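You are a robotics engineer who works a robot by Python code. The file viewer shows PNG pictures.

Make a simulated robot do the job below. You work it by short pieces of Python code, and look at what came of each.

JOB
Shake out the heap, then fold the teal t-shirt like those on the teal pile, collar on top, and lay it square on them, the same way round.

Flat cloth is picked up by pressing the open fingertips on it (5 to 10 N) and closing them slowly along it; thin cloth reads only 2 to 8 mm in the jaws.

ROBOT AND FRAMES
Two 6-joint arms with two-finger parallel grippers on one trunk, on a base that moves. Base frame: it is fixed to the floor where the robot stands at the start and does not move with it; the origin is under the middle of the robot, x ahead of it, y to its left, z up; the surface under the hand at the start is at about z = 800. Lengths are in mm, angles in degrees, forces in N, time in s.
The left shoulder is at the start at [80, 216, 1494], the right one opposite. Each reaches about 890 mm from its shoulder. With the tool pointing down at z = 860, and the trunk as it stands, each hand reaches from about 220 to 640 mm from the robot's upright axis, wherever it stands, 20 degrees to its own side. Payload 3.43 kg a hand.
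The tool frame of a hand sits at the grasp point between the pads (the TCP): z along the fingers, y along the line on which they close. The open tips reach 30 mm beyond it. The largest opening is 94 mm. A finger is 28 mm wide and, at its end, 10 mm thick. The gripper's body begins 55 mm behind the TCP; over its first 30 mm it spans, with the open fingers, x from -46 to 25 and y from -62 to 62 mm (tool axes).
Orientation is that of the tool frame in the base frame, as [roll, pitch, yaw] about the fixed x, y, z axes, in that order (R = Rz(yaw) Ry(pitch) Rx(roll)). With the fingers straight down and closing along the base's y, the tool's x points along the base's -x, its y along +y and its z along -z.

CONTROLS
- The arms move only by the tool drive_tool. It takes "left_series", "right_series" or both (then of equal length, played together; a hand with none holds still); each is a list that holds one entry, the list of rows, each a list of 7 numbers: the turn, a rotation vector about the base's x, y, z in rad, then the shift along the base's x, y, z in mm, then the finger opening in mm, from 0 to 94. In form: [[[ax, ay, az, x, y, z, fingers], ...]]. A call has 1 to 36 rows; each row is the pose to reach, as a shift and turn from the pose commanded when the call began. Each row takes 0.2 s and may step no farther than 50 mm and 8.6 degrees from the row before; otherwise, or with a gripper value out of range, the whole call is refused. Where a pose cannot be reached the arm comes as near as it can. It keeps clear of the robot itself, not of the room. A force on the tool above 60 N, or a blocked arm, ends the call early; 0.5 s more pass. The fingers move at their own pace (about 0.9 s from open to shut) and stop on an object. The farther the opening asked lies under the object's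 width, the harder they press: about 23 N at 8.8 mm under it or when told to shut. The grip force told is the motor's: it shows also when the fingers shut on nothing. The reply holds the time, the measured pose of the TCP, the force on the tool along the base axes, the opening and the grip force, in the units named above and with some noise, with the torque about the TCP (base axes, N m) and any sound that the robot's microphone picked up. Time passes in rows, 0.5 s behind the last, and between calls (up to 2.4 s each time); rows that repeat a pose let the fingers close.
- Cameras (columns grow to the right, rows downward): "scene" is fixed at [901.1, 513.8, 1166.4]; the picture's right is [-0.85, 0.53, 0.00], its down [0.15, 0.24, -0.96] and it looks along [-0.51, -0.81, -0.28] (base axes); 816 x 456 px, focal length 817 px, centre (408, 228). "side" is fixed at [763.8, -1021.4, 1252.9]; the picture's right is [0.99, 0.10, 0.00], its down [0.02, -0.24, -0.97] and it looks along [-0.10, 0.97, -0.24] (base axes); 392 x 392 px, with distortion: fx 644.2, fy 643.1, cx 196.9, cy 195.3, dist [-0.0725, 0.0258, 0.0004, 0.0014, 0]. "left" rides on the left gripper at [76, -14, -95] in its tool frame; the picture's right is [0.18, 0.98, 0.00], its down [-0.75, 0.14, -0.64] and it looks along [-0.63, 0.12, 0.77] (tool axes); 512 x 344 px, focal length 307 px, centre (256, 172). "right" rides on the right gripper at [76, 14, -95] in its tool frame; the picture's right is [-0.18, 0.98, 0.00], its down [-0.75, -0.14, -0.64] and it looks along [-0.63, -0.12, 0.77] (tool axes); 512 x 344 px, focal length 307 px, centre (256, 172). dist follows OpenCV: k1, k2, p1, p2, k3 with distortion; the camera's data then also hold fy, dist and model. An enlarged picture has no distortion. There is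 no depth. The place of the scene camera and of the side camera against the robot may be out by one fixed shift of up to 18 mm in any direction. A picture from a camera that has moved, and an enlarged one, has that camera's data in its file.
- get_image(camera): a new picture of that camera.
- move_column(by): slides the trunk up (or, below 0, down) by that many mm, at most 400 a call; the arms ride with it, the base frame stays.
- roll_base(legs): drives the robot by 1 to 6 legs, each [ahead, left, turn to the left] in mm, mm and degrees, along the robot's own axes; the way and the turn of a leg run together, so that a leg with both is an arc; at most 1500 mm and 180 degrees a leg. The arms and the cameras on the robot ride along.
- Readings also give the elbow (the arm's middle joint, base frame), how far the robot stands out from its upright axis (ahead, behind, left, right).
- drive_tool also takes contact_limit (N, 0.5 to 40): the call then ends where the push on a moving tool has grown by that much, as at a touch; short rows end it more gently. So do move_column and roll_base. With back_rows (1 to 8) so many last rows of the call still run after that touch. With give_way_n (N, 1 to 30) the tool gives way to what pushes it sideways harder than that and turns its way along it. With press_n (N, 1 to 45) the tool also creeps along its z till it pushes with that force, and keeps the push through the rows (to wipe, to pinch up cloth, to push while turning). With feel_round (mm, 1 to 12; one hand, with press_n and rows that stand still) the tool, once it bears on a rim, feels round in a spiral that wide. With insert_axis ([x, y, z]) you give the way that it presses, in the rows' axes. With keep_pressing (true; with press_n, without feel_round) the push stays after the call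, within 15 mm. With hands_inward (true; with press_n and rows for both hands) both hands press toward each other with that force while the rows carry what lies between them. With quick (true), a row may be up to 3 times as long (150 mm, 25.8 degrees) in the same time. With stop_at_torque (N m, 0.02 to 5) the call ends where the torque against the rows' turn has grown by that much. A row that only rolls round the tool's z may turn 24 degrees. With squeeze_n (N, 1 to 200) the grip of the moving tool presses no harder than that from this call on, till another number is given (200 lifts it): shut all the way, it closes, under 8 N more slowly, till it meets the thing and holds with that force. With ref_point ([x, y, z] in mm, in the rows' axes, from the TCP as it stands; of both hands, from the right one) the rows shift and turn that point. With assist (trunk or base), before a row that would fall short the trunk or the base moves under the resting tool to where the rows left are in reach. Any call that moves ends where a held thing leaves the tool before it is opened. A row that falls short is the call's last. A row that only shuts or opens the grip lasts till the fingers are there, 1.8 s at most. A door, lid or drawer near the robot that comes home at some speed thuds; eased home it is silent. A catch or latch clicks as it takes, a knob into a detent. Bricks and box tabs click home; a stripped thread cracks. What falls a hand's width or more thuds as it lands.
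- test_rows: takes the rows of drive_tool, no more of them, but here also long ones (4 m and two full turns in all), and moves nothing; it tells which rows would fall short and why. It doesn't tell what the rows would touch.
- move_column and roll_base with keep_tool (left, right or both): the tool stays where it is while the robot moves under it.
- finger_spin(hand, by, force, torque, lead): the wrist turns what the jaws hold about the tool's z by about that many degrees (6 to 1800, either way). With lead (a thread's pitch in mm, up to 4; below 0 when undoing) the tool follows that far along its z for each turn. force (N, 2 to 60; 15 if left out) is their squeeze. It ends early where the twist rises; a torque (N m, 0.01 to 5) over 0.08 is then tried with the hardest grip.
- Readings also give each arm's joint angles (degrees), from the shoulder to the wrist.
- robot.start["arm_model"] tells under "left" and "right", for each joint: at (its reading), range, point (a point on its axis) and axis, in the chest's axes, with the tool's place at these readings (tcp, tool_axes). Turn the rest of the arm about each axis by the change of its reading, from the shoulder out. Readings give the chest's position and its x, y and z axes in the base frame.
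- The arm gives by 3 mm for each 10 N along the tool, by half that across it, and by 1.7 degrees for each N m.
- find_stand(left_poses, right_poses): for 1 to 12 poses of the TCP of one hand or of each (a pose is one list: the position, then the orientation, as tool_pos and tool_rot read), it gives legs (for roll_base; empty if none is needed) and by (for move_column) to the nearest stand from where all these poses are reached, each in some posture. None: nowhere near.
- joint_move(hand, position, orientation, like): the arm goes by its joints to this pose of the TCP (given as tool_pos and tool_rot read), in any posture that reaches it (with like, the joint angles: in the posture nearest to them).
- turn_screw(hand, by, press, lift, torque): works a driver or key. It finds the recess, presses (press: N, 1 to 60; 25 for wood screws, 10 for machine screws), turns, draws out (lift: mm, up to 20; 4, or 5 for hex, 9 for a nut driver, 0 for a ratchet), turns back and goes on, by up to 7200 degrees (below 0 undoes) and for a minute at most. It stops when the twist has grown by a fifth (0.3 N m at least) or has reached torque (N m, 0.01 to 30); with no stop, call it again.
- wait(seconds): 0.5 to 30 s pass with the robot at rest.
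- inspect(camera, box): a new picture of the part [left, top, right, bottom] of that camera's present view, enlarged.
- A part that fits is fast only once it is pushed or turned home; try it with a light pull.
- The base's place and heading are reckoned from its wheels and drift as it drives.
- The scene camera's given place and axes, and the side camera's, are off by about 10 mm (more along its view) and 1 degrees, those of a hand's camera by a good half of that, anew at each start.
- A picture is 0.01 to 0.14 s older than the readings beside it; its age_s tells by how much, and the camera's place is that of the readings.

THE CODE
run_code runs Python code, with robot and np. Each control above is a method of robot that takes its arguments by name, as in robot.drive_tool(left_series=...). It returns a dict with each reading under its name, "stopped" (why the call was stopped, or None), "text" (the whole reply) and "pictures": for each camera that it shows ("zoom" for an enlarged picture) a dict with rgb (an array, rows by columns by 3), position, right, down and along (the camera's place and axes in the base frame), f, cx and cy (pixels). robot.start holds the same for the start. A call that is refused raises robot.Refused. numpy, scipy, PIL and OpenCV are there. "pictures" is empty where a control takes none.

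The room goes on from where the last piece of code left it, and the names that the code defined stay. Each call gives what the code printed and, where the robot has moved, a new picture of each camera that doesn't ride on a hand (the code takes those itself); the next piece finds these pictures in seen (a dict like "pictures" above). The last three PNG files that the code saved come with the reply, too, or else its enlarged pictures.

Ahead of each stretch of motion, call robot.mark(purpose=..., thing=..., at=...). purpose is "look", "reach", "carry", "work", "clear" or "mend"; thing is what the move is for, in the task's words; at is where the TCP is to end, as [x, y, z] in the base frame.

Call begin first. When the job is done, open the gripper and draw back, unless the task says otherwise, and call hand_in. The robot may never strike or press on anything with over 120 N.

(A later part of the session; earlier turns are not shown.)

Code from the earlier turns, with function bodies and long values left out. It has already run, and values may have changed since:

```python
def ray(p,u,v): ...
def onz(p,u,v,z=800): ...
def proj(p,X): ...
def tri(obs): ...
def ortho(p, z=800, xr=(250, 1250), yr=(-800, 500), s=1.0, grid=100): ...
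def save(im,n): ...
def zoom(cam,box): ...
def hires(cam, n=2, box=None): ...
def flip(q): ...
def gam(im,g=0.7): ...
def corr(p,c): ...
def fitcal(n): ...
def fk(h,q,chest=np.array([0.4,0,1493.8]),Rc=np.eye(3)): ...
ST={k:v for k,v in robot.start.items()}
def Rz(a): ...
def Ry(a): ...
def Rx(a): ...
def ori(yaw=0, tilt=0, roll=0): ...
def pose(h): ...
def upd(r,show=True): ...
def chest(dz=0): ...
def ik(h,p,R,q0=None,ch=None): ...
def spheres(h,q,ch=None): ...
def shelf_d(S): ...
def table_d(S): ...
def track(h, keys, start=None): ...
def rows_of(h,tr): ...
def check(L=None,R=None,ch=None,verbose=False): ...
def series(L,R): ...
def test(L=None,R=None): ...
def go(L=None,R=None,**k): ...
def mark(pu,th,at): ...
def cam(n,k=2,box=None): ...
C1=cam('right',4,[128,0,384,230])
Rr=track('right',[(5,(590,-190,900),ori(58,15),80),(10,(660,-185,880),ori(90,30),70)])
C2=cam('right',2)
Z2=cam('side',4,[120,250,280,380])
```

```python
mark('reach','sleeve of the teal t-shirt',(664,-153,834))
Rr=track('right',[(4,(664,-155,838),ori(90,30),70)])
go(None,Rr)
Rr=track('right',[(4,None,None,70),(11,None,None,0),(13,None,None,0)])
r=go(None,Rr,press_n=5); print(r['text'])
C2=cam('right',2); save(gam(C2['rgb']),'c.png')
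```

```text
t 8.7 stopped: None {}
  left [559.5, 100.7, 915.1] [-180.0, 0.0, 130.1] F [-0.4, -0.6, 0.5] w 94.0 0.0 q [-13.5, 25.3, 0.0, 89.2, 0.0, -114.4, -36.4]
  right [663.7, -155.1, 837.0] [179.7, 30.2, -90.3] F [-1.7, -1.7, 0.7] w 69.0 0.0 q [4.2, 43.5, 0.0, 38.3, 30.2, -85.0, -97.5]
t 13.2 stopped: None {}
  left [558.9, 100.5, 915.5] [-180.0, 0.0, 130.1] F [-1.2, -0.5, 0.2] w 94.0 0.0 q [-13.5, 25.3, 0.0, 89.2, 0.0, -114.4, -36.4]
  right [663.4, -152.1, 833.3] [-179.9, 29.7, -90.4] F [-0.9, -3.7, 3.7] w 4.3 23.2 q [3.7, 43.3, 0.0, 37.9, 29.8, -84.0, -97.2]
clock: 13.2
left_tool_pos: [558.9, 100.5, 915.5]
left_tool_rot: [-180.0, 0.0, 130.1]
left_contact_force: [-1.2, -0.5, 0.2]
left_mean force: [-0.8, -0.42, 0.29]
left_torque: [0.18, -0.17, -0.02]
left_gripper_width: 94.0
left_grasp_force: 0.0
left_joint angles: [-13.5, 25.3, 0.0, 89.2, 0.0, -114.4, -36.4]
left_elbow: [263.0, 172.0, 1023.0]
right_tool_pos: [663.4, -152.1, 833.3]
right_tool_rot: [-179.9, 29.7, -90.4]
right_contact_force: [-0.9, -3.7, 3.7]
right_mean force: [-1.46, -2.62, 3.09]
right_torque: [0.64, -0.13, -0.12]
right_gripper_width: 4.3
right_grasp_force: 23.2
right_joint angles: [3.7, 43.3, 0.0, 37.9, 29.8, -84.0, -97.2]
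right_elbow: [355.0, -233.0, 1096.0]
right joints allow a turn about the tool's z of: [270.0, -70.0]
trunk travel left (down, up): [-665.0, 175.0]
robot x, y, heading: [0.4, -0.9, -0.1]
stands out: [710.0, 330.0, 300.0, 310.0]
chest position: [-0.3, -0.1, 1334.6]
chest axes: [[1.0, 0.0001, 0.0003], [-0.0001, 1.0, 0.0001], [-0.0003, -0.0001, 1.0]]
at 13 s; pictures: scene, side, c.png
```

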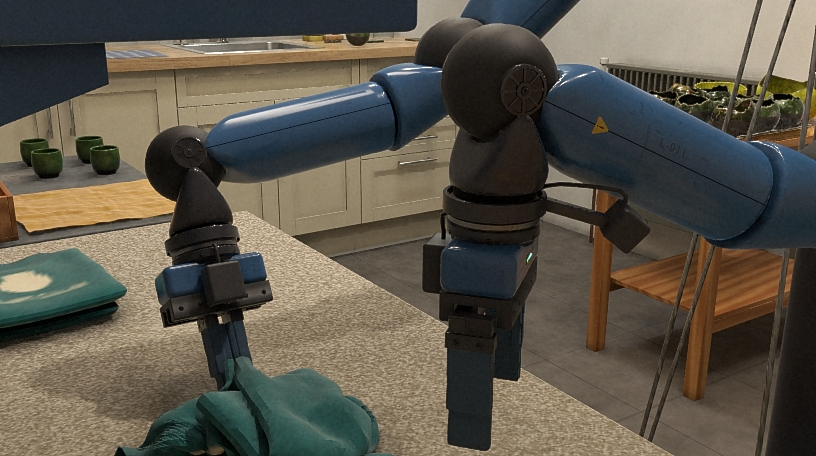

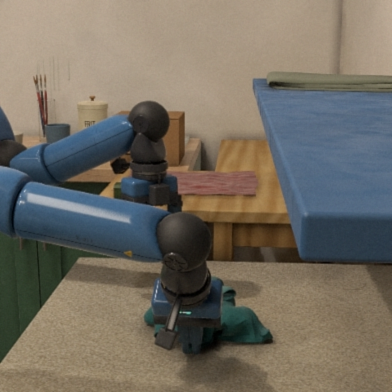

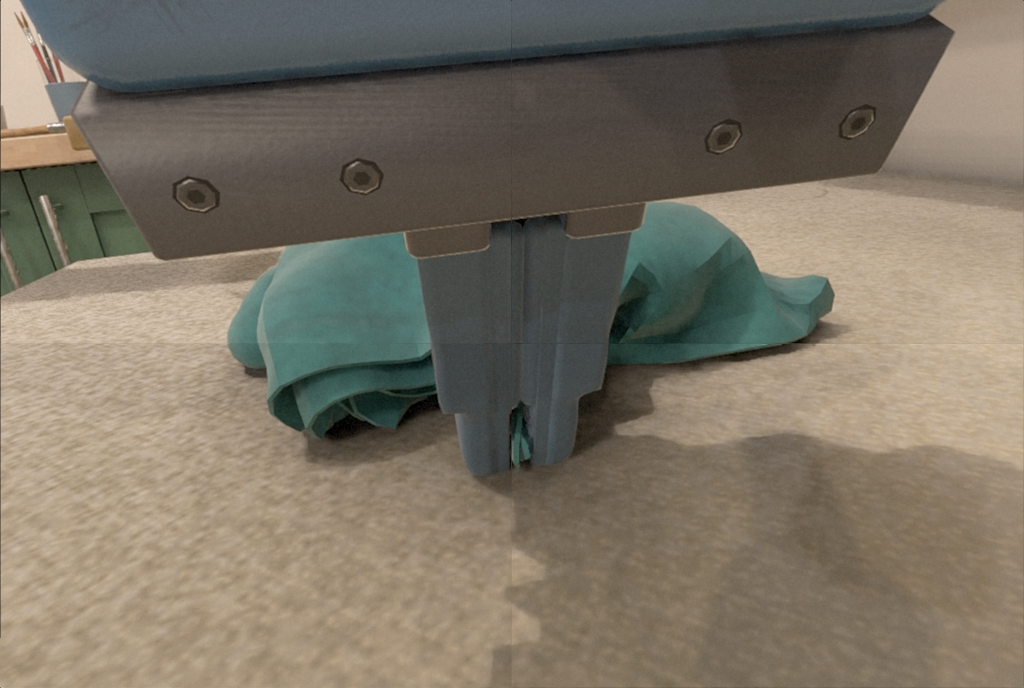

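```python
Rr=track('right',[(4,(650,-145,920),ori(88,34),0),(10,(590,-120,1150),ori(75,62),0),(17,(570,-110,1400),ori(62,88),0),(18,None,None,0)])
Ll=track('left',[(4,(530,150,960),ori(-55,8),94),(14,(480,200,1080),ori(-80,45),94),(18,None,None,94)])
check(Ll,Rr); test(Ll,Rr)
```

```text
ik err 63.2 shelf 70 table 74 arms 223 steps [(20, np.float64(4.4)), (48, np.float64(5.1))] end q {'left': [17.0, 15.0, 0.0, 119.0, 59.0, -115.0, -59.0], 'right': [11.0, 46.0, 0.0, 120.0, 73.0, -88.0, -14.0]}
left hand would fall short: row 1, 2, 3, 4, 5, 6, 7, 8, 9, 10, 11, 12, 13, 14, 15, 16, 17, 18 (row 1: joint 5 at its end (1 is at the shoulder); short by 10.0 mm and 1.0 degrees; the last pose is in reach with the trunk moved by 150.0 mm; with assist the robot looks for a place from which the rows are in reach)
at 13 s; pictures: scene, side
```

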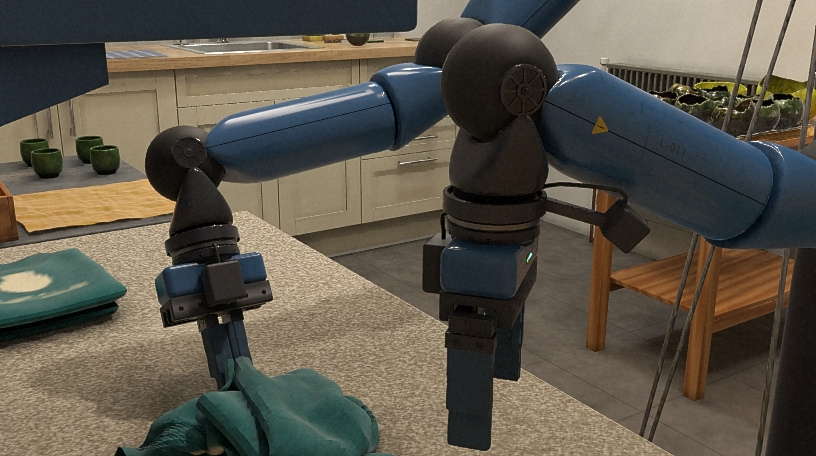

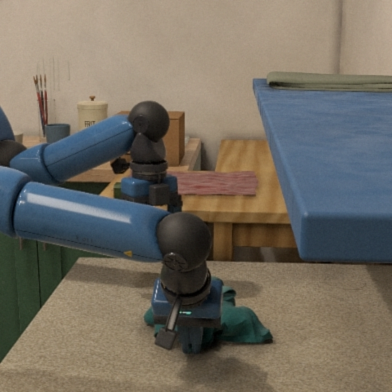

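```python
check(None,Rr)
mark('work','shake out the heap',(570,-110,1400))
go(None,Rr)
A=cam('side',3); save(gam(A['rgb']),'a.png')
B=cam('scene',2,[102,0,510,456]); save(gam(B['rgb']),'b.png')
```

```text
ik err 0.0 shelf 70 table 74 arms 176 steps [(48, np.float64(5.1))] end q {'left': [-14.0, 25.0, 0.0, 89.0, 0.0, -114.0, -36.0], 'right': [11.0, 46.0, 0.0, 120.0, 73.0, -88.0, -14.0]}
t 17.1 stopped: None {}
  left [559.3, 100.5, 915.2] [-180.0, 0.0, 130.1] F [-0.9, 0.0, 0.1] w 94.0 0.1 q [-13.5, 25.3, 0.0, 89.2, 0.0, -114.4, -36.4]
  right [569.5, -109.8, 1398.7] [-174.8, 88.3, -112.4] F [-3.6, -2.3, 0.2] w 4.2 22.3 q [10.9, 45.6, 0.0, 119.7, 73.4, -87.5, -14.3]
at 19 s; pictures: scene, side, a.png, b.png
```

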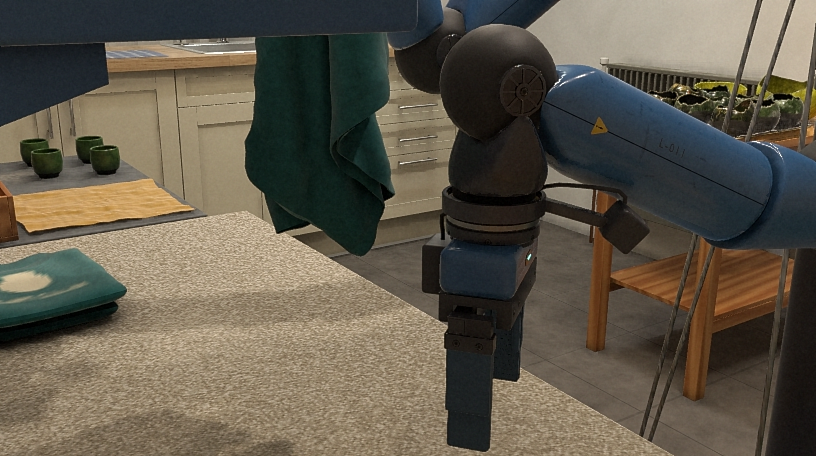

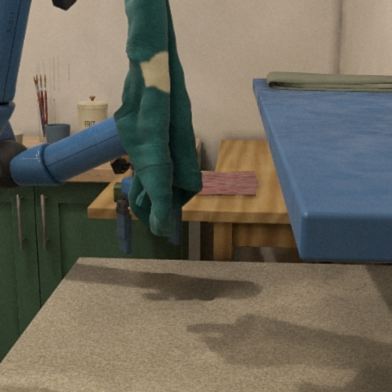

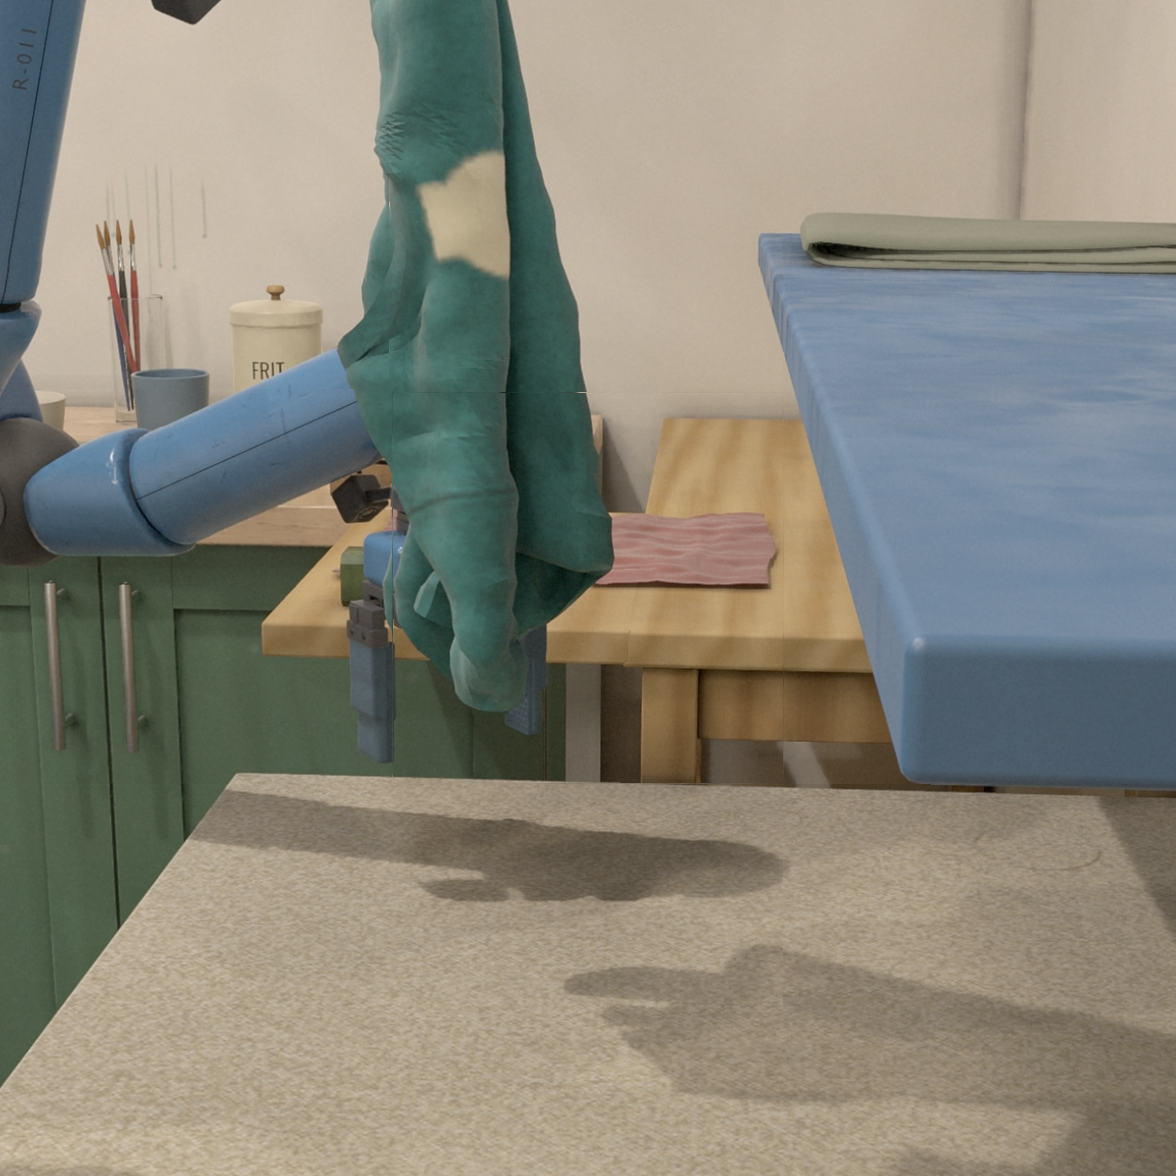

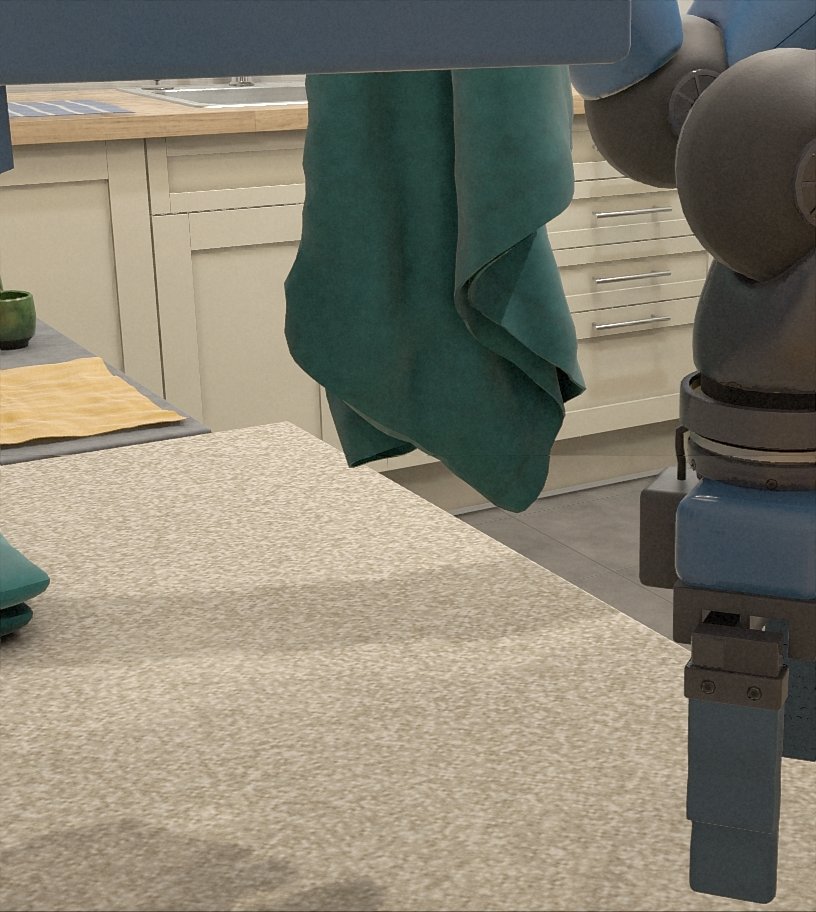

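```python
A=cam('side',5,[90,0,230,250]); save(gam(A['rgb'],0.55),'a.png')
B=cam('scene',5,[230,30,410,270]); save(gam(B['rgb'],0.5),'b.png')
C2=cam('right',2); save(gam(C2['rgb']),'c.png')
```

```text
at 19 s; pictures: a.png, b.png, c.png
```

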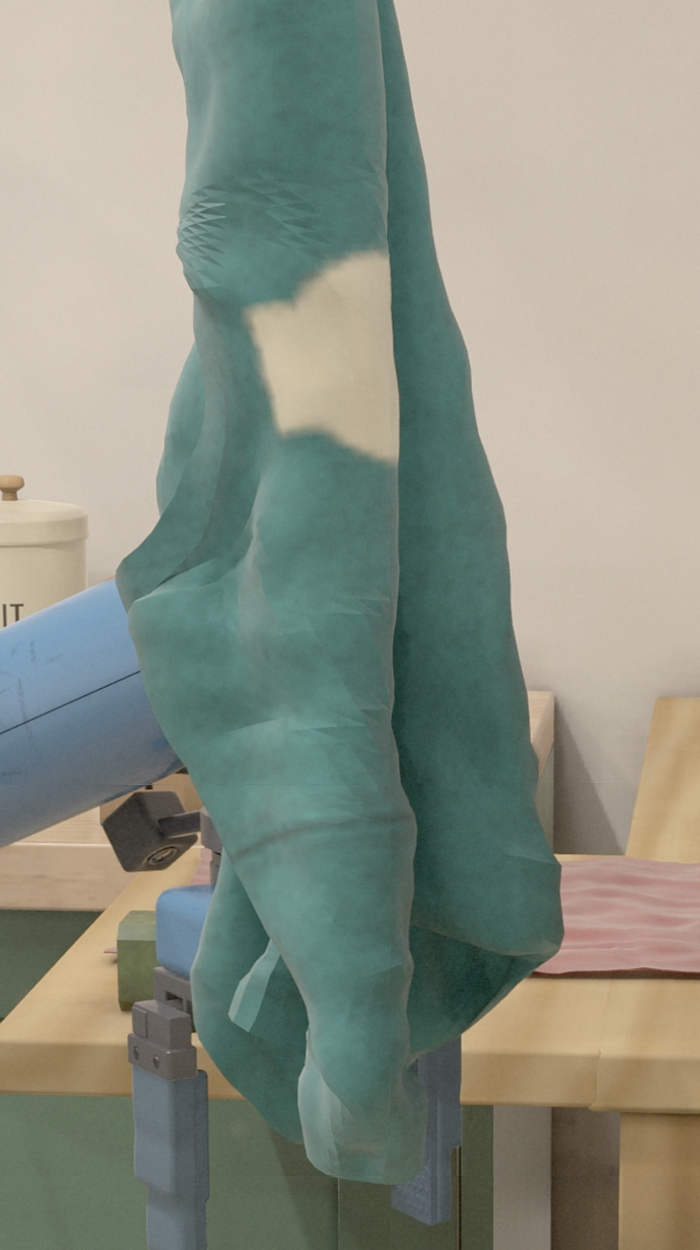

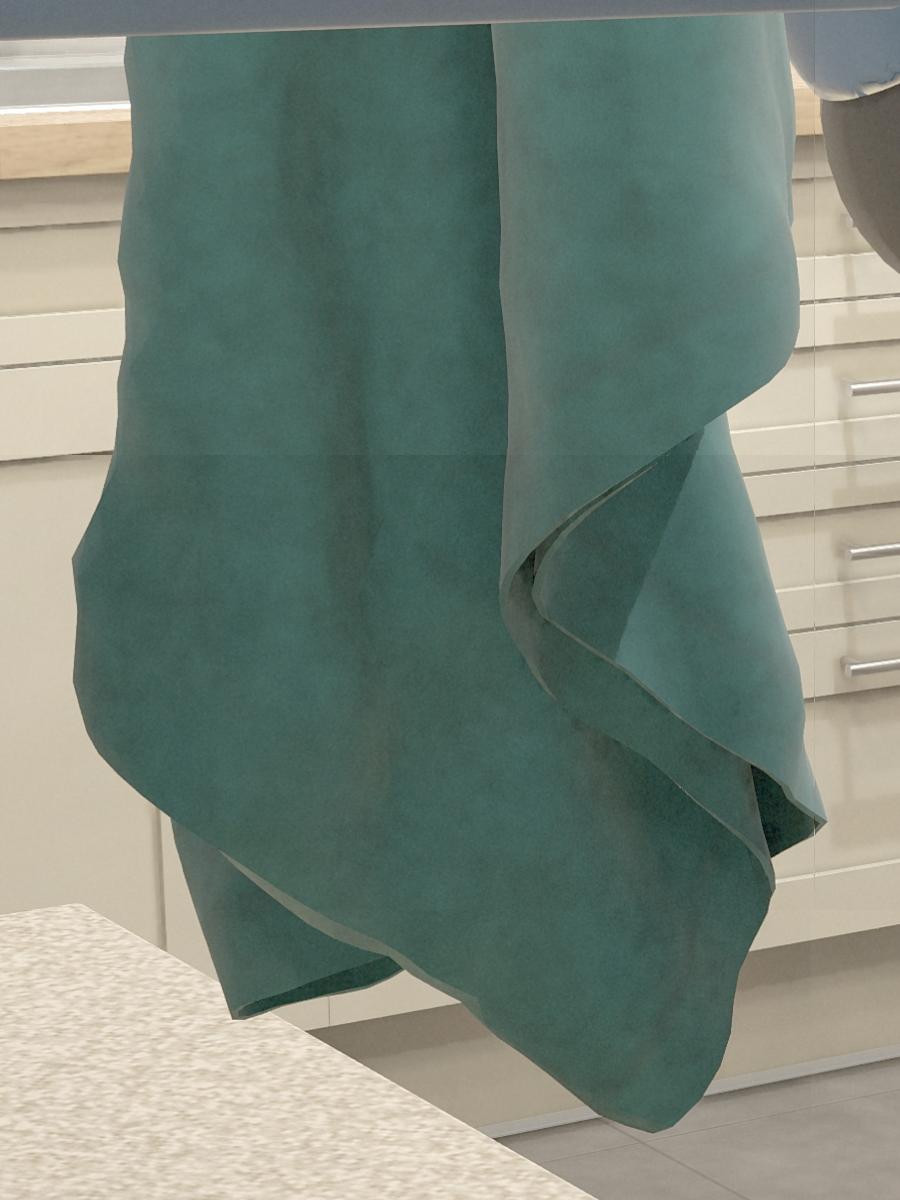

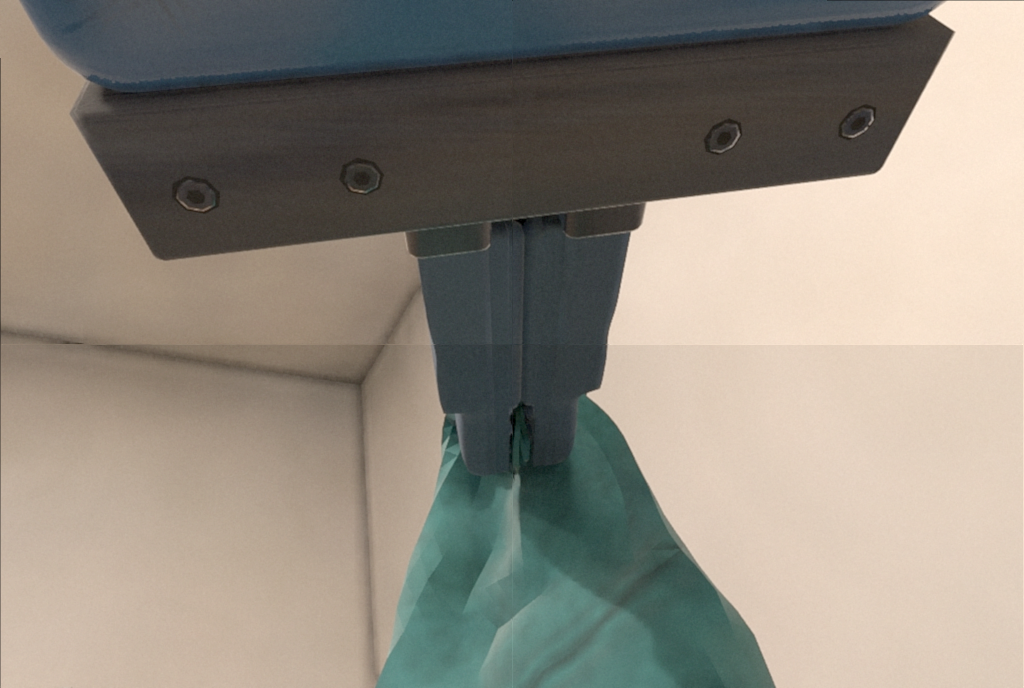

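```python
print('sleeve end',tri([(A,400,1180),(B,235,1018)]),tri([(A,310,1150),(B,403,965)]))
print('body right bulge',tri([(A,563,940),(B,76,690)]))
print('hem corner low',tri([(A,300,1142),(B,655,1132)]))
print('hem other',tri([(A,235,1020),(B,826,822)]))
def ony(p,u,v,y):
    d=ray(p,u,v); o=np.array(p['position']); return o+d*(y-o[1])/d[1]
def onx(p,u,v,x):
    d=ray(p,u,v); o=np.array(p['position']); return o+d*(x-o[0])/d[0]
for y in (-100,-130,-160):
    print(y,[ony(A,u,v,y).round() for u,v in [(225,860),(125,590),(185,270),(413,825),(305,1050),(330,350)]])
    print('   in scene',[proj(B,ony(A,u,v,y)).round() for u,v in [(225,860),(125,590)]])
print(ST['right_elbow'])
```

```text
sleeve end (array([ 625.87037164, -113.17610955,  972.8609697 ]), [1.2, 1.2]) (array([ 597.25565348, -106.36485711,  979.63896726]), [0.8, 0.8])
body right bulge (array([ 668.69685343,  -73.74915179, 1040.95565241]), [2.2, 2.2])
hem corner low (array([582.39985029, -42.95652892, 964.09373138]), [0.1, 0.1])
hem other (array([ 557.13600424,  -37.74477165, 1008.7413307 ]), [7.2, 7.2])
-100 [array([ 571., -100., 1067.]), array([ 544., -100., 1148.]), array([ 564., -100., 1239.]), array([ 628., -100., 1079.]), array([ 595., -100., 1010.]), array([ 605., -100., 1217.])]
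   in scene [array([545., 456.]), array([685., -29.])]
-130 [array([ 577., -130., 1074.]), array([ 551., -130., 1151.]), array([ 570., -130., 1240.]), array([ 632., -130., 1085.]), array([ 600., -130., 1018.]), array([ 610., -130., 1218.])]
   in scene [array([436., 400.]), array([566., -57.])]
-160 [array([ 583., -160., 1080.]), array([ 557., -160., 1154.]), array([ 576., -160., 1240.]), array([ 636., -160., 1090.]), array([ 605., -160., 1025.]), array([ 615., -160., 1219.])]
   in scene [array([333., 347.]), array([454., -83.])]
[360.0, -269.0, 1107.0]
at 19 s; pictures: none, as the robot has not moved
```

```python
Ll=track('left',[(4,(530,70,945),ori(-40,26),85),(9,(490,-30,1015),ori(-22,62),70),(14,(500,-105,1068),ori(-8,88),62)])
check(Ll,None,verbose=True); test(Ll,None)
```

```text
0 [  0. 151. 153. 282.] [ -13.   22.    0.   96.    4. -112.  -33.] 
1 [  0. 174. 159. 287.] [ -12.   18.    0.  102.    7. -108.  -30.] 
2 [  0. 198. 165. 276.] [ -13.   15.    0.  107.   10. -104.  -26.] 
3 [  0. 215. 172. 265.] [ -13.   11.    0.  112.   12. -100.  -23.] 
4 [  0. 229. 175. 246.] [-15.   7.   0. 118.  11. -93. -18.] 
5 [  0. 239. 172. 221.] [-19.   3.   0. 122.   8. -85. -12.] 
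6 [  0. 239. 171. 194.] [-25.  -0.   0. 125.   2. -78.  -4.] 
7 [  0. 239. 170. 167.] [-31.  -3.   0. 127.  -5. -70.   4.] 
8 [  0. 239. 167. 144.] [-36.  -4.   0. 126. -14. -62.  14.] 
9 [  0. 239. 167. 124.] [-41.  -3.   0. 125. -24. -58.  21.] 
10 [  0. 239. 167. 104.] [-45.  -2.   0. 123. -34. -56.  30.] 
11 [  0. 239. 167.  86.] [-49.  -1.   0. 119. -45. -53.  38.] 
12 [  0. 239. 166.  69.] [-51.   1.   0. 116. -55. -52.  47.] 
13 [  0. 239. 166.  54.] [-53.   4.   0. 111. -65. -52.  56.] 
ik err 0.0 shelf 151 table 153 arms 54 steps [(29, np.float64(8.0))] end q {'left': [-53.0, 4.0, 0.0, 111.0, -65.0, -52.0, 56.0], 'right': [11.0, 46.0, 0.0, 120.0, 73.0, -88.0, -14.0]}
every row is in reach
at 19 s; pictures: scene, side
```

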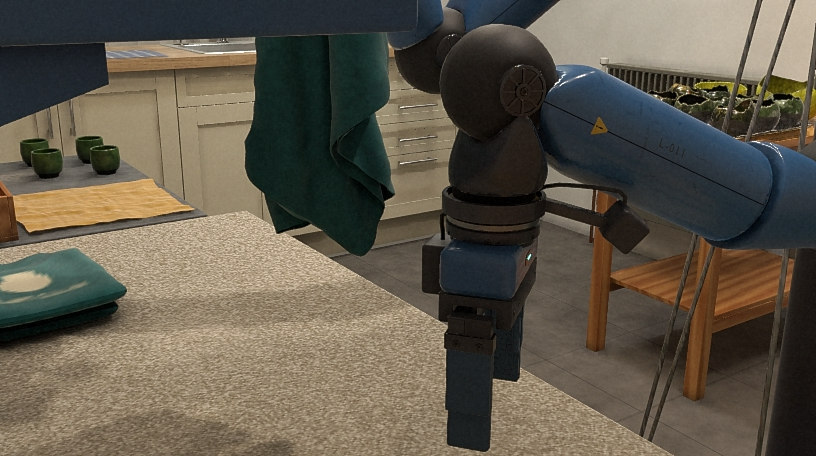

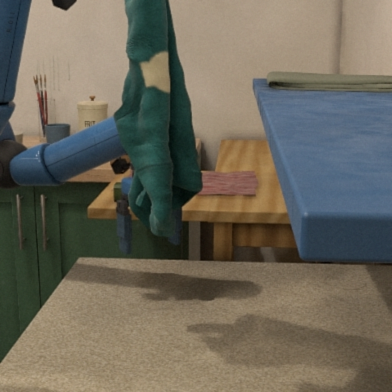

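```python
mark('reach','shoulder of the teal t-shirt',(500,-105,1068))
go(Ll,None)
L2=cam('left',2); save(gam(L2['rgb'],0.55),'l.png')
A=cam('side',4,[60,0,230,270]); save(gam(A['rgb'],0.55),'a.png')
```

```text
t 22.6 stopped: None {}
  left [500.4, -106.0, 1067.5] [-175.9, 88.1, 176.0] F [0.4, 2.9, -0.9] w 63.2 0.1 q [-53.4, 3.7, 0.0, 111.1, -65.4, -51.3, 55.9]
  right [570.3, -110.6, 1397.8] [-176.7, 88.3, -114.2] F [-4.2, -2.5, 0.6] w 4.2 21.8 q [10.9, 45.5, 0.0, 119.6, 73.4, -87.4, -14.4]
at 23 s; pictures: scene, side, l.png, a.png
```

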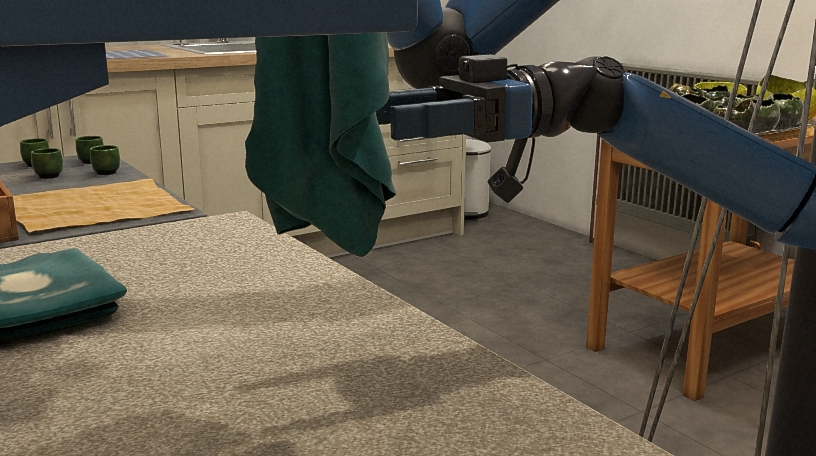

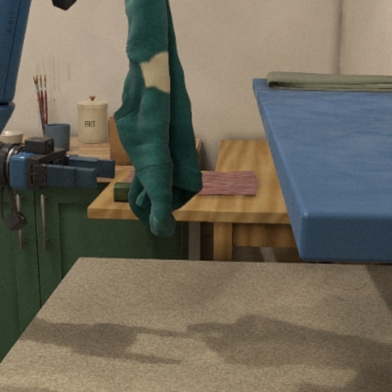

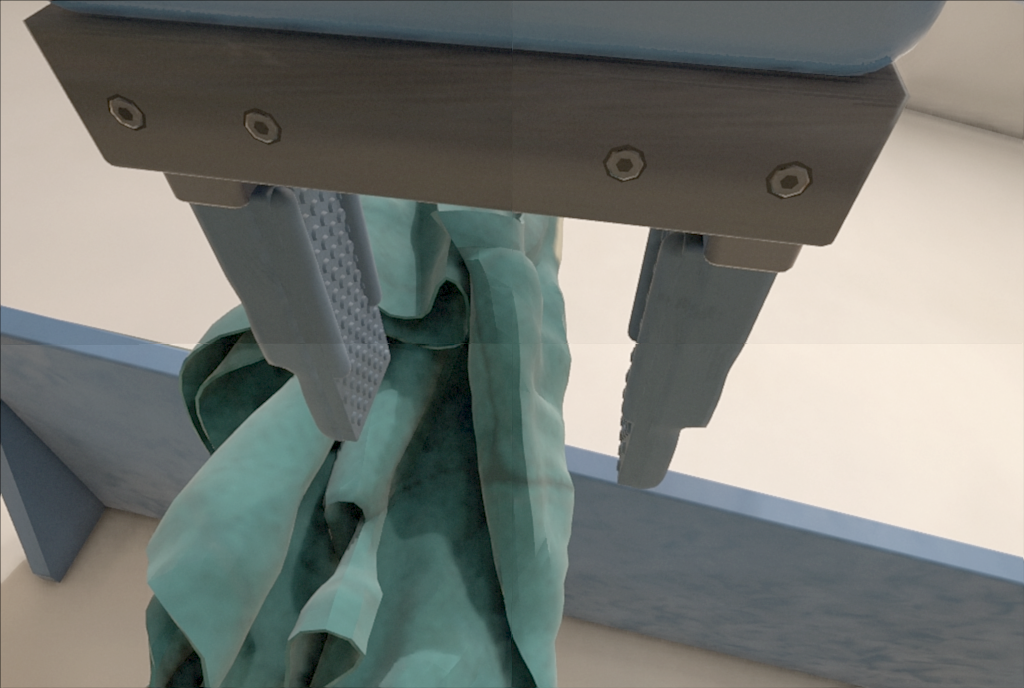

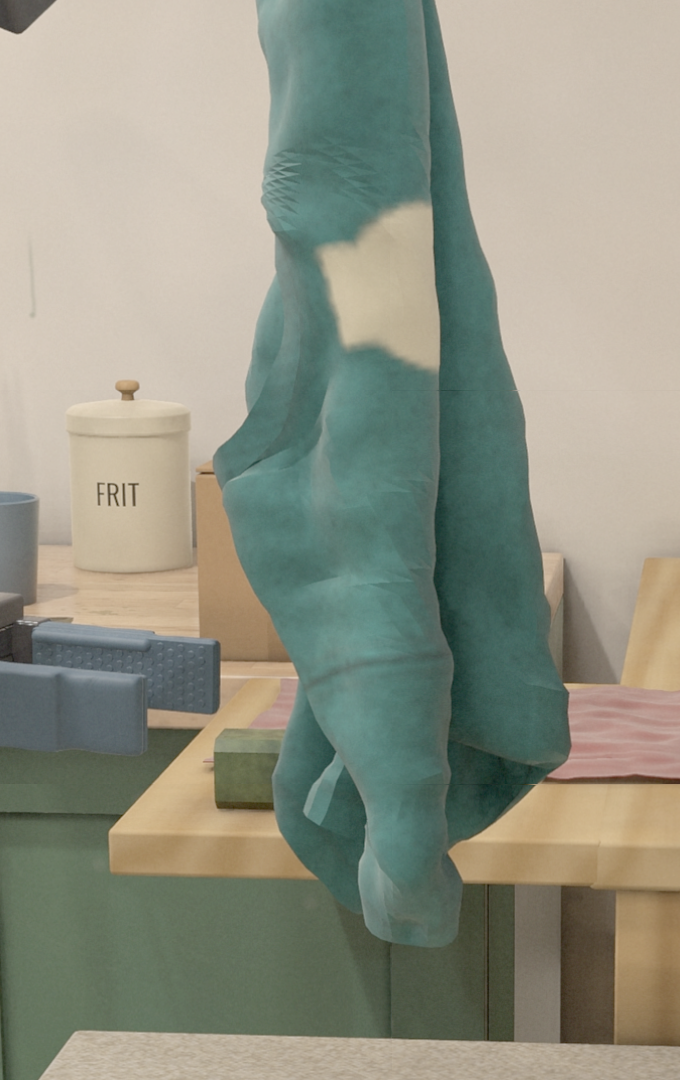

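```python
print('seam',tri([(L2,500,482),(A,304,688)]))
print('neck',tri([(L2,490,252),(A,223,487)]),tri([(L2,436,213),(A,215,460)]))
print('hem low',tri([(L2,330,630),(A,310,818)]))
X=tri([(L2,500,482),(A,304,688)])[0]
for x in (560,575,590,605): print(x,[onx(L2,u,v,x).round() for u,v in [(482,480),(565,485),(388,500),(440,350),(465,330)]])
L3=cam('left',5,[190,10,340,250]); save(gam(L3['rgb'],0.5),'l.png')
```

```text
seam (array([ 574.71597605, -111.36363761, 1071.09188121]), [1.4, 1.4])
neck (array([ 544.33642499,  -91.34007004, 1139.28771321]), [2.4, 2.4]) (array([ 537.93224173,  -71.36793047, 1146.30534258]), [3.6, 3.6])
hem low (array([ 569.33924811,  -79.20482249, 1017.242303  ]), [4.8, 4.8])
560 [array([ 560., -106., 1065.]), array([ 560., -129., 1070.]), array([ 560.,  -83., 1054.]), array([ 560.,  -84., 1105.]), array([ 560.,  -89., 1114.])]
575 [array([ 575., -106., 1072.]), array([ 575., -131., 1077.]), array([ 575.,  -81., 1059.]), array([ 575.,  -81., 1115.]), array([ 575.,  -88., 1126.])]
590 [array([ 590., -106., 1079.]), array([ 590., -133., 1084.]), array([ 590.,  -78., 1065.]), array([ 590.,  -79., 1125.]), array([ 590.,  -86., 1137.])]
605 [array([ 605., -106., 1086.]), array([ 605., -135., 1091.]), array([ 605.,  -76., 1071.]), array([ 605.,  -77., 1136.]), array([ 605.,  -84., 1149.])]
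at 23 s; pictures: l.png
```

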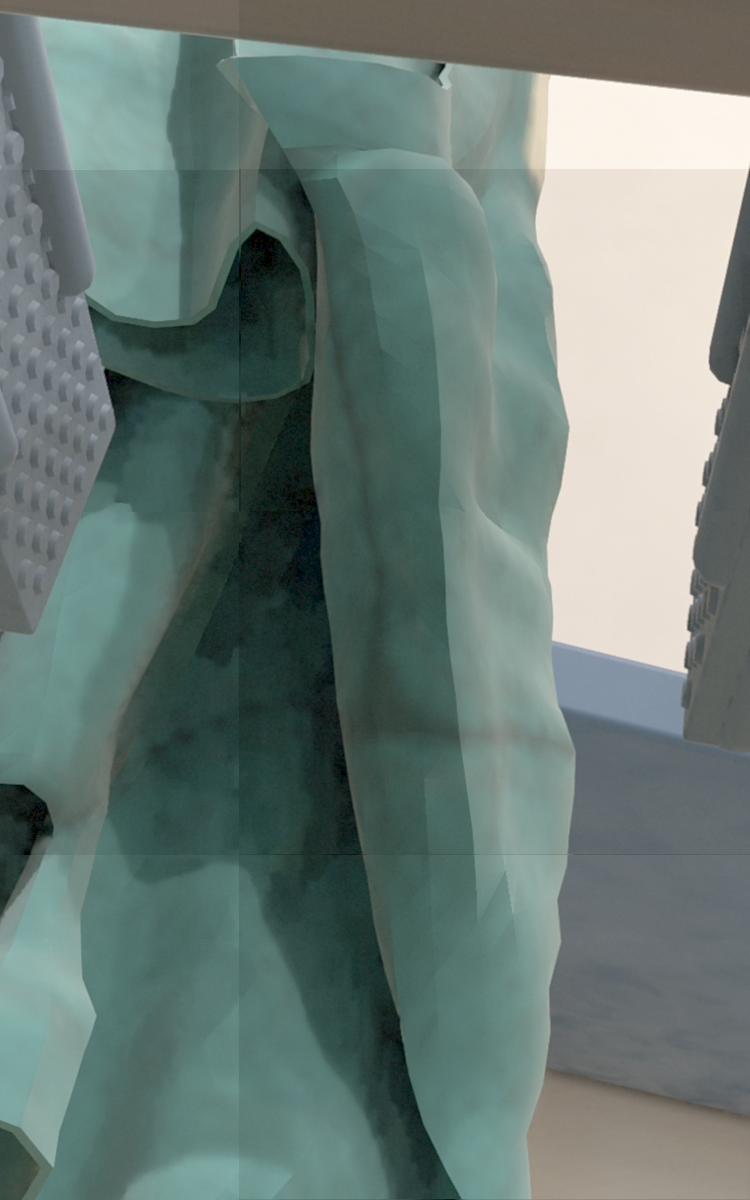

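```python
mark('reach','shoulder of the teal t-shirt',(570,-117,1076))
Ll=track('left',[(3,(530,-112,1073),ori(-8,88),44),(6,(570,-117,1076),None,44),(7,None,None,44),(11,None,None,0),(12,None,None,0)])
check(Ll,None); go(Ll,None)
L2=cam('left',2); save(gam(L2['rgb'],0.55),'l.png')
A=cam('side',4,[60,0,230,270]); save(gam(A['rgb'],0.55),'a.png')
```

```text
ik err 0.0 shelf 222 table 167 arms 55 steps [(17, np.float64(0.1))] end q {'left': [-47.0, 12.0, 0.0, 102.0, -61.0, -46.0, 53.0], 'right': [11.0, 46.0, 0.0, 120.0, 73.0, -87.0, -14.0]}
t 32.1 stopped: None {}
  left [569.4, -116.5, 1076.9] [-178.1, 88.0, 173.8] F [0.6, 1.3, -0.1] w 6.3 20.2 q [-46.6, 12.1, 0.0, 102.1, -60.5, -45.6, 52.7]
  right [570.0, -110.0, 1398.0] [-176.0, 88.3, -113.5] F [-3.7, -2.4, 0.0] w 4.2 22.3 q [10.9, 45.5, 0.0, 119.6, 73.4, -87.4, -14.4]
at 32 s; pictures: scene, side, l.png, a.png
```

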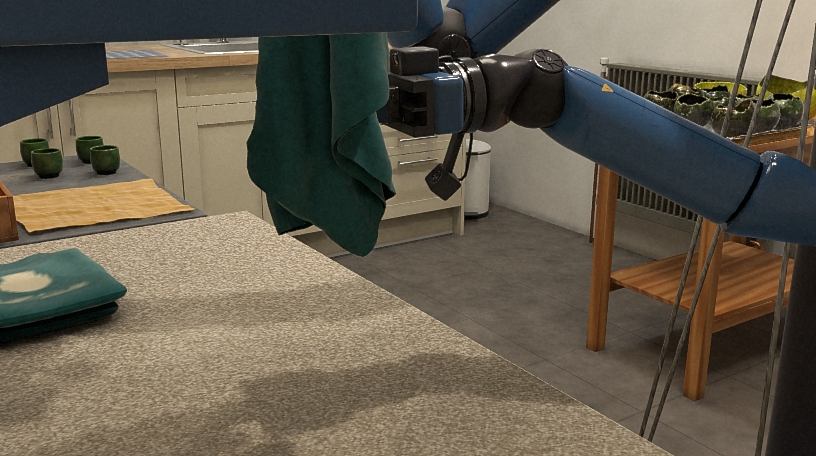

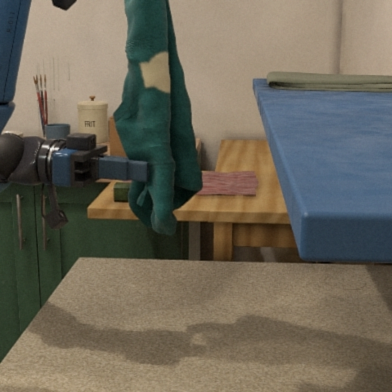

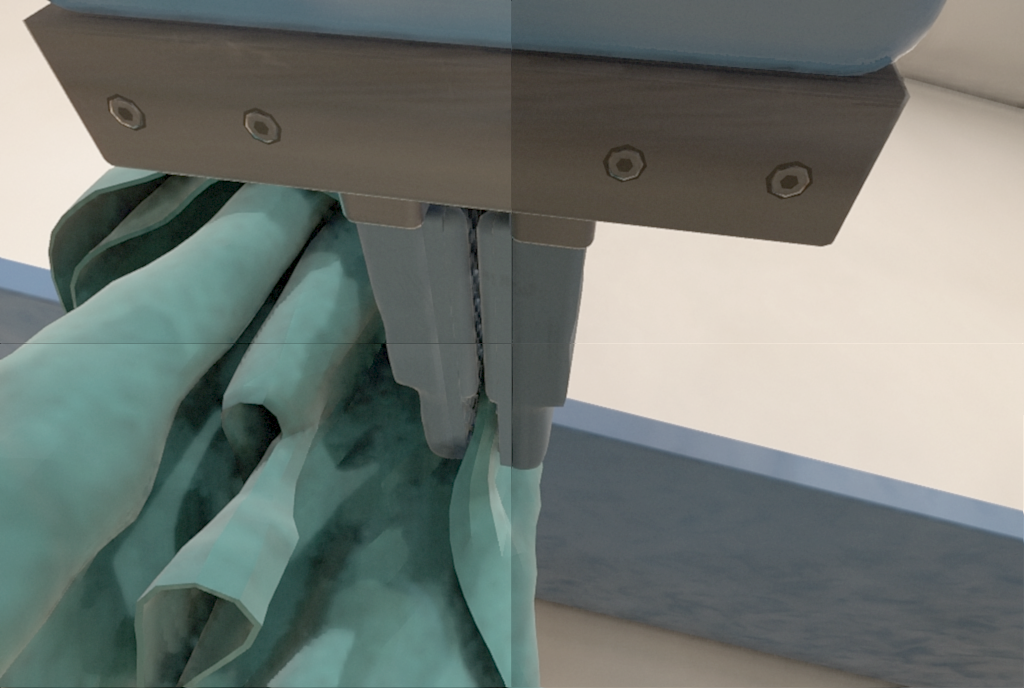

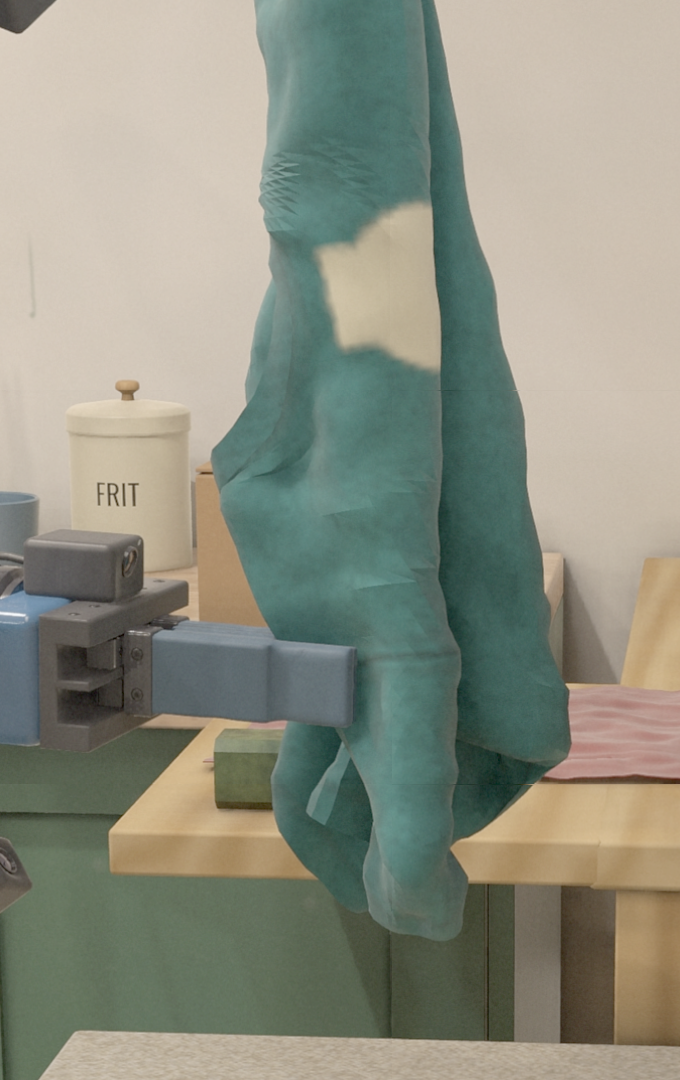

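```python
def gp(t,d=20): return t[0]+d*t[1][:,2]
Ll=track('left',[(4,(500,-105,1105),ori(-10,82,-15),0),(9,(480,-10,1180),ori(-12,74,-50),0),(15,(510,95,1265),ori(-12,70,-90),0),(16,None,None,0)])
Rr=track('right',[(4,(580,-125,1390),ori(62,88),0),(9,(565,-205,1335),ori(66,86),0),(15,(530,-250,1265),ori(70,84),0),(16,None,None,0)])
print([round(np.linalg.norm(gp(a)-gp(b))) for a,b in zip(Ll,Rr)], np.linalg.norm(gp(pose('left'))-gp(pose('right'))))
check(Ll,Rr); test(Ll,Rr)
```

```text
[318, 312, 305, 295, 281, 263, 250, 245, 246, 250, 261, 279, 299, 316, 323, 323] 322.49635679992133
ik err 14.2 shelf 192 table 181 arms 57 steps [(30, np.float64(7.3)), (24, np.float64(0.9))] end q {'left': [-19.0, 26.0, 0.0, 147.0, -7.0, -104.0, -89.0], 'right': [31.0, 33.0, 0.0, 112.0, 95.0, -101.0, -36.0]}
left hand would fall short: row 11, 12, 13, 14, 15, 16 (row 11: joint 3 at its end (1 is at the shoulder); short by 8.0 mm and 2.0 degrees; the last pose is in reach with the trunk moved by 100.0 mm; with assist the robot looks for a place from which the rows are in reach)
at 32 s; pictures: scene, side
```

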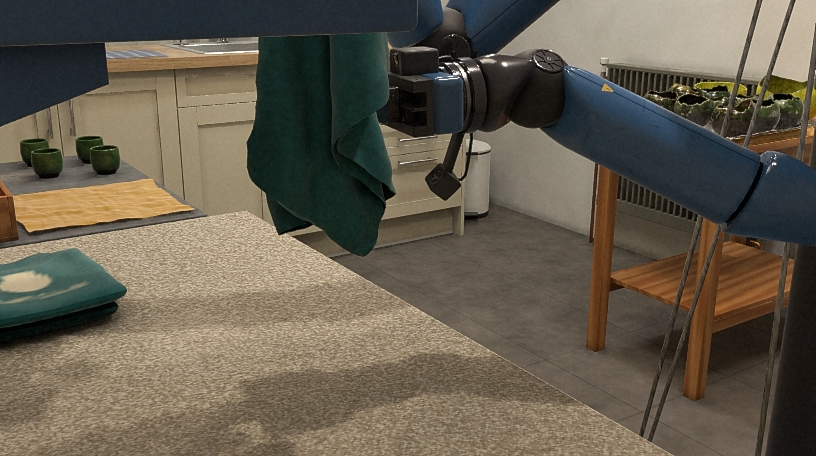

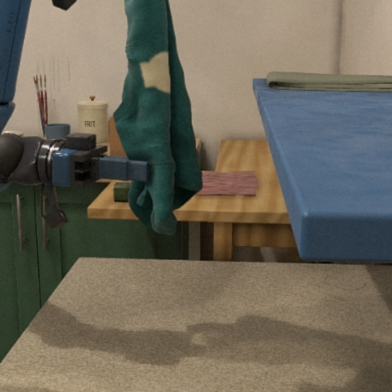

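```python
Ll=track('left',[(4,(505,-105,1103),ori(-10,82,-15),0),(9,(505,5,1165),ori(-12,74,-50),0),(15,(560,95,1255),ori(-12,70,-90),0),(16,None,None,0)])
Rr=track('right',[(4,(590,-125,1393),ori(62,88),0),(9,(595,-215,1345),ori(66,86),0),(15,(578,-250,1255),ori(70,84),0),(16,None,None,0)])
print([round(np.linalg.norm(gp(a)-gp(b))) for a,b in zip(Ll,Rr)])
res=check(Ll,Rr); t=robot.test_rows(**series(Ll,Rr))['text']; print(t)
if 'every row' in t:
    mark('work','shake out the teal t-shirt',(560,95,1255))
    go(Ll,Rr)
    L2=cam('left',2); C2=cam('right',2); save(gam(np.hstack([L2['rgb'],C2['rgb']]),0.6),'l.png')
    A=cam('side',3); save(gam(A['rgb'],0.6),'a.png')
    B=cam('scene',2); save(gam(B['rgb'],0.6),'b.png')
```

```text
[318, 314, 309, 302, 289, 277, 273, 276, 282, 283, 285, 293, 306, 317, 323, 323]
ik err 0.0 shelf 146 table 181 arms 56 steps [(31, np.float64(7.3)), (26, np.float64(0.9))] end q {'left': [-15.0, 26.0, 0.0, 140.0, -3.0, -96.0, -89.0], 'right': [28.0, 36.0, 0.0, 102.0, 92.0, -100.0, -42.0]}
every row is in reach
t 35.9 stopped: None {}
  left [560.6, 94.6, 1254.7] [109.9, -0.6, 78.1] F [-1.2, 1.5, -0.5] w 6.0 18.4 q [-15.7, 26.0, 0.0, 140.4, -3.8, -96.3, -89.6]
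  right [578.8, -249.5, 1254.3] [179.2, 84.1, -110.8] F [-3.3, -2.4, 0.2] w 4.2 22.4 q [27.7, 36.3, 0.0, 101.7, 91.8, -99.6, -42.1]
at 38 s; pictures: scene, side, a.png, b.png
```

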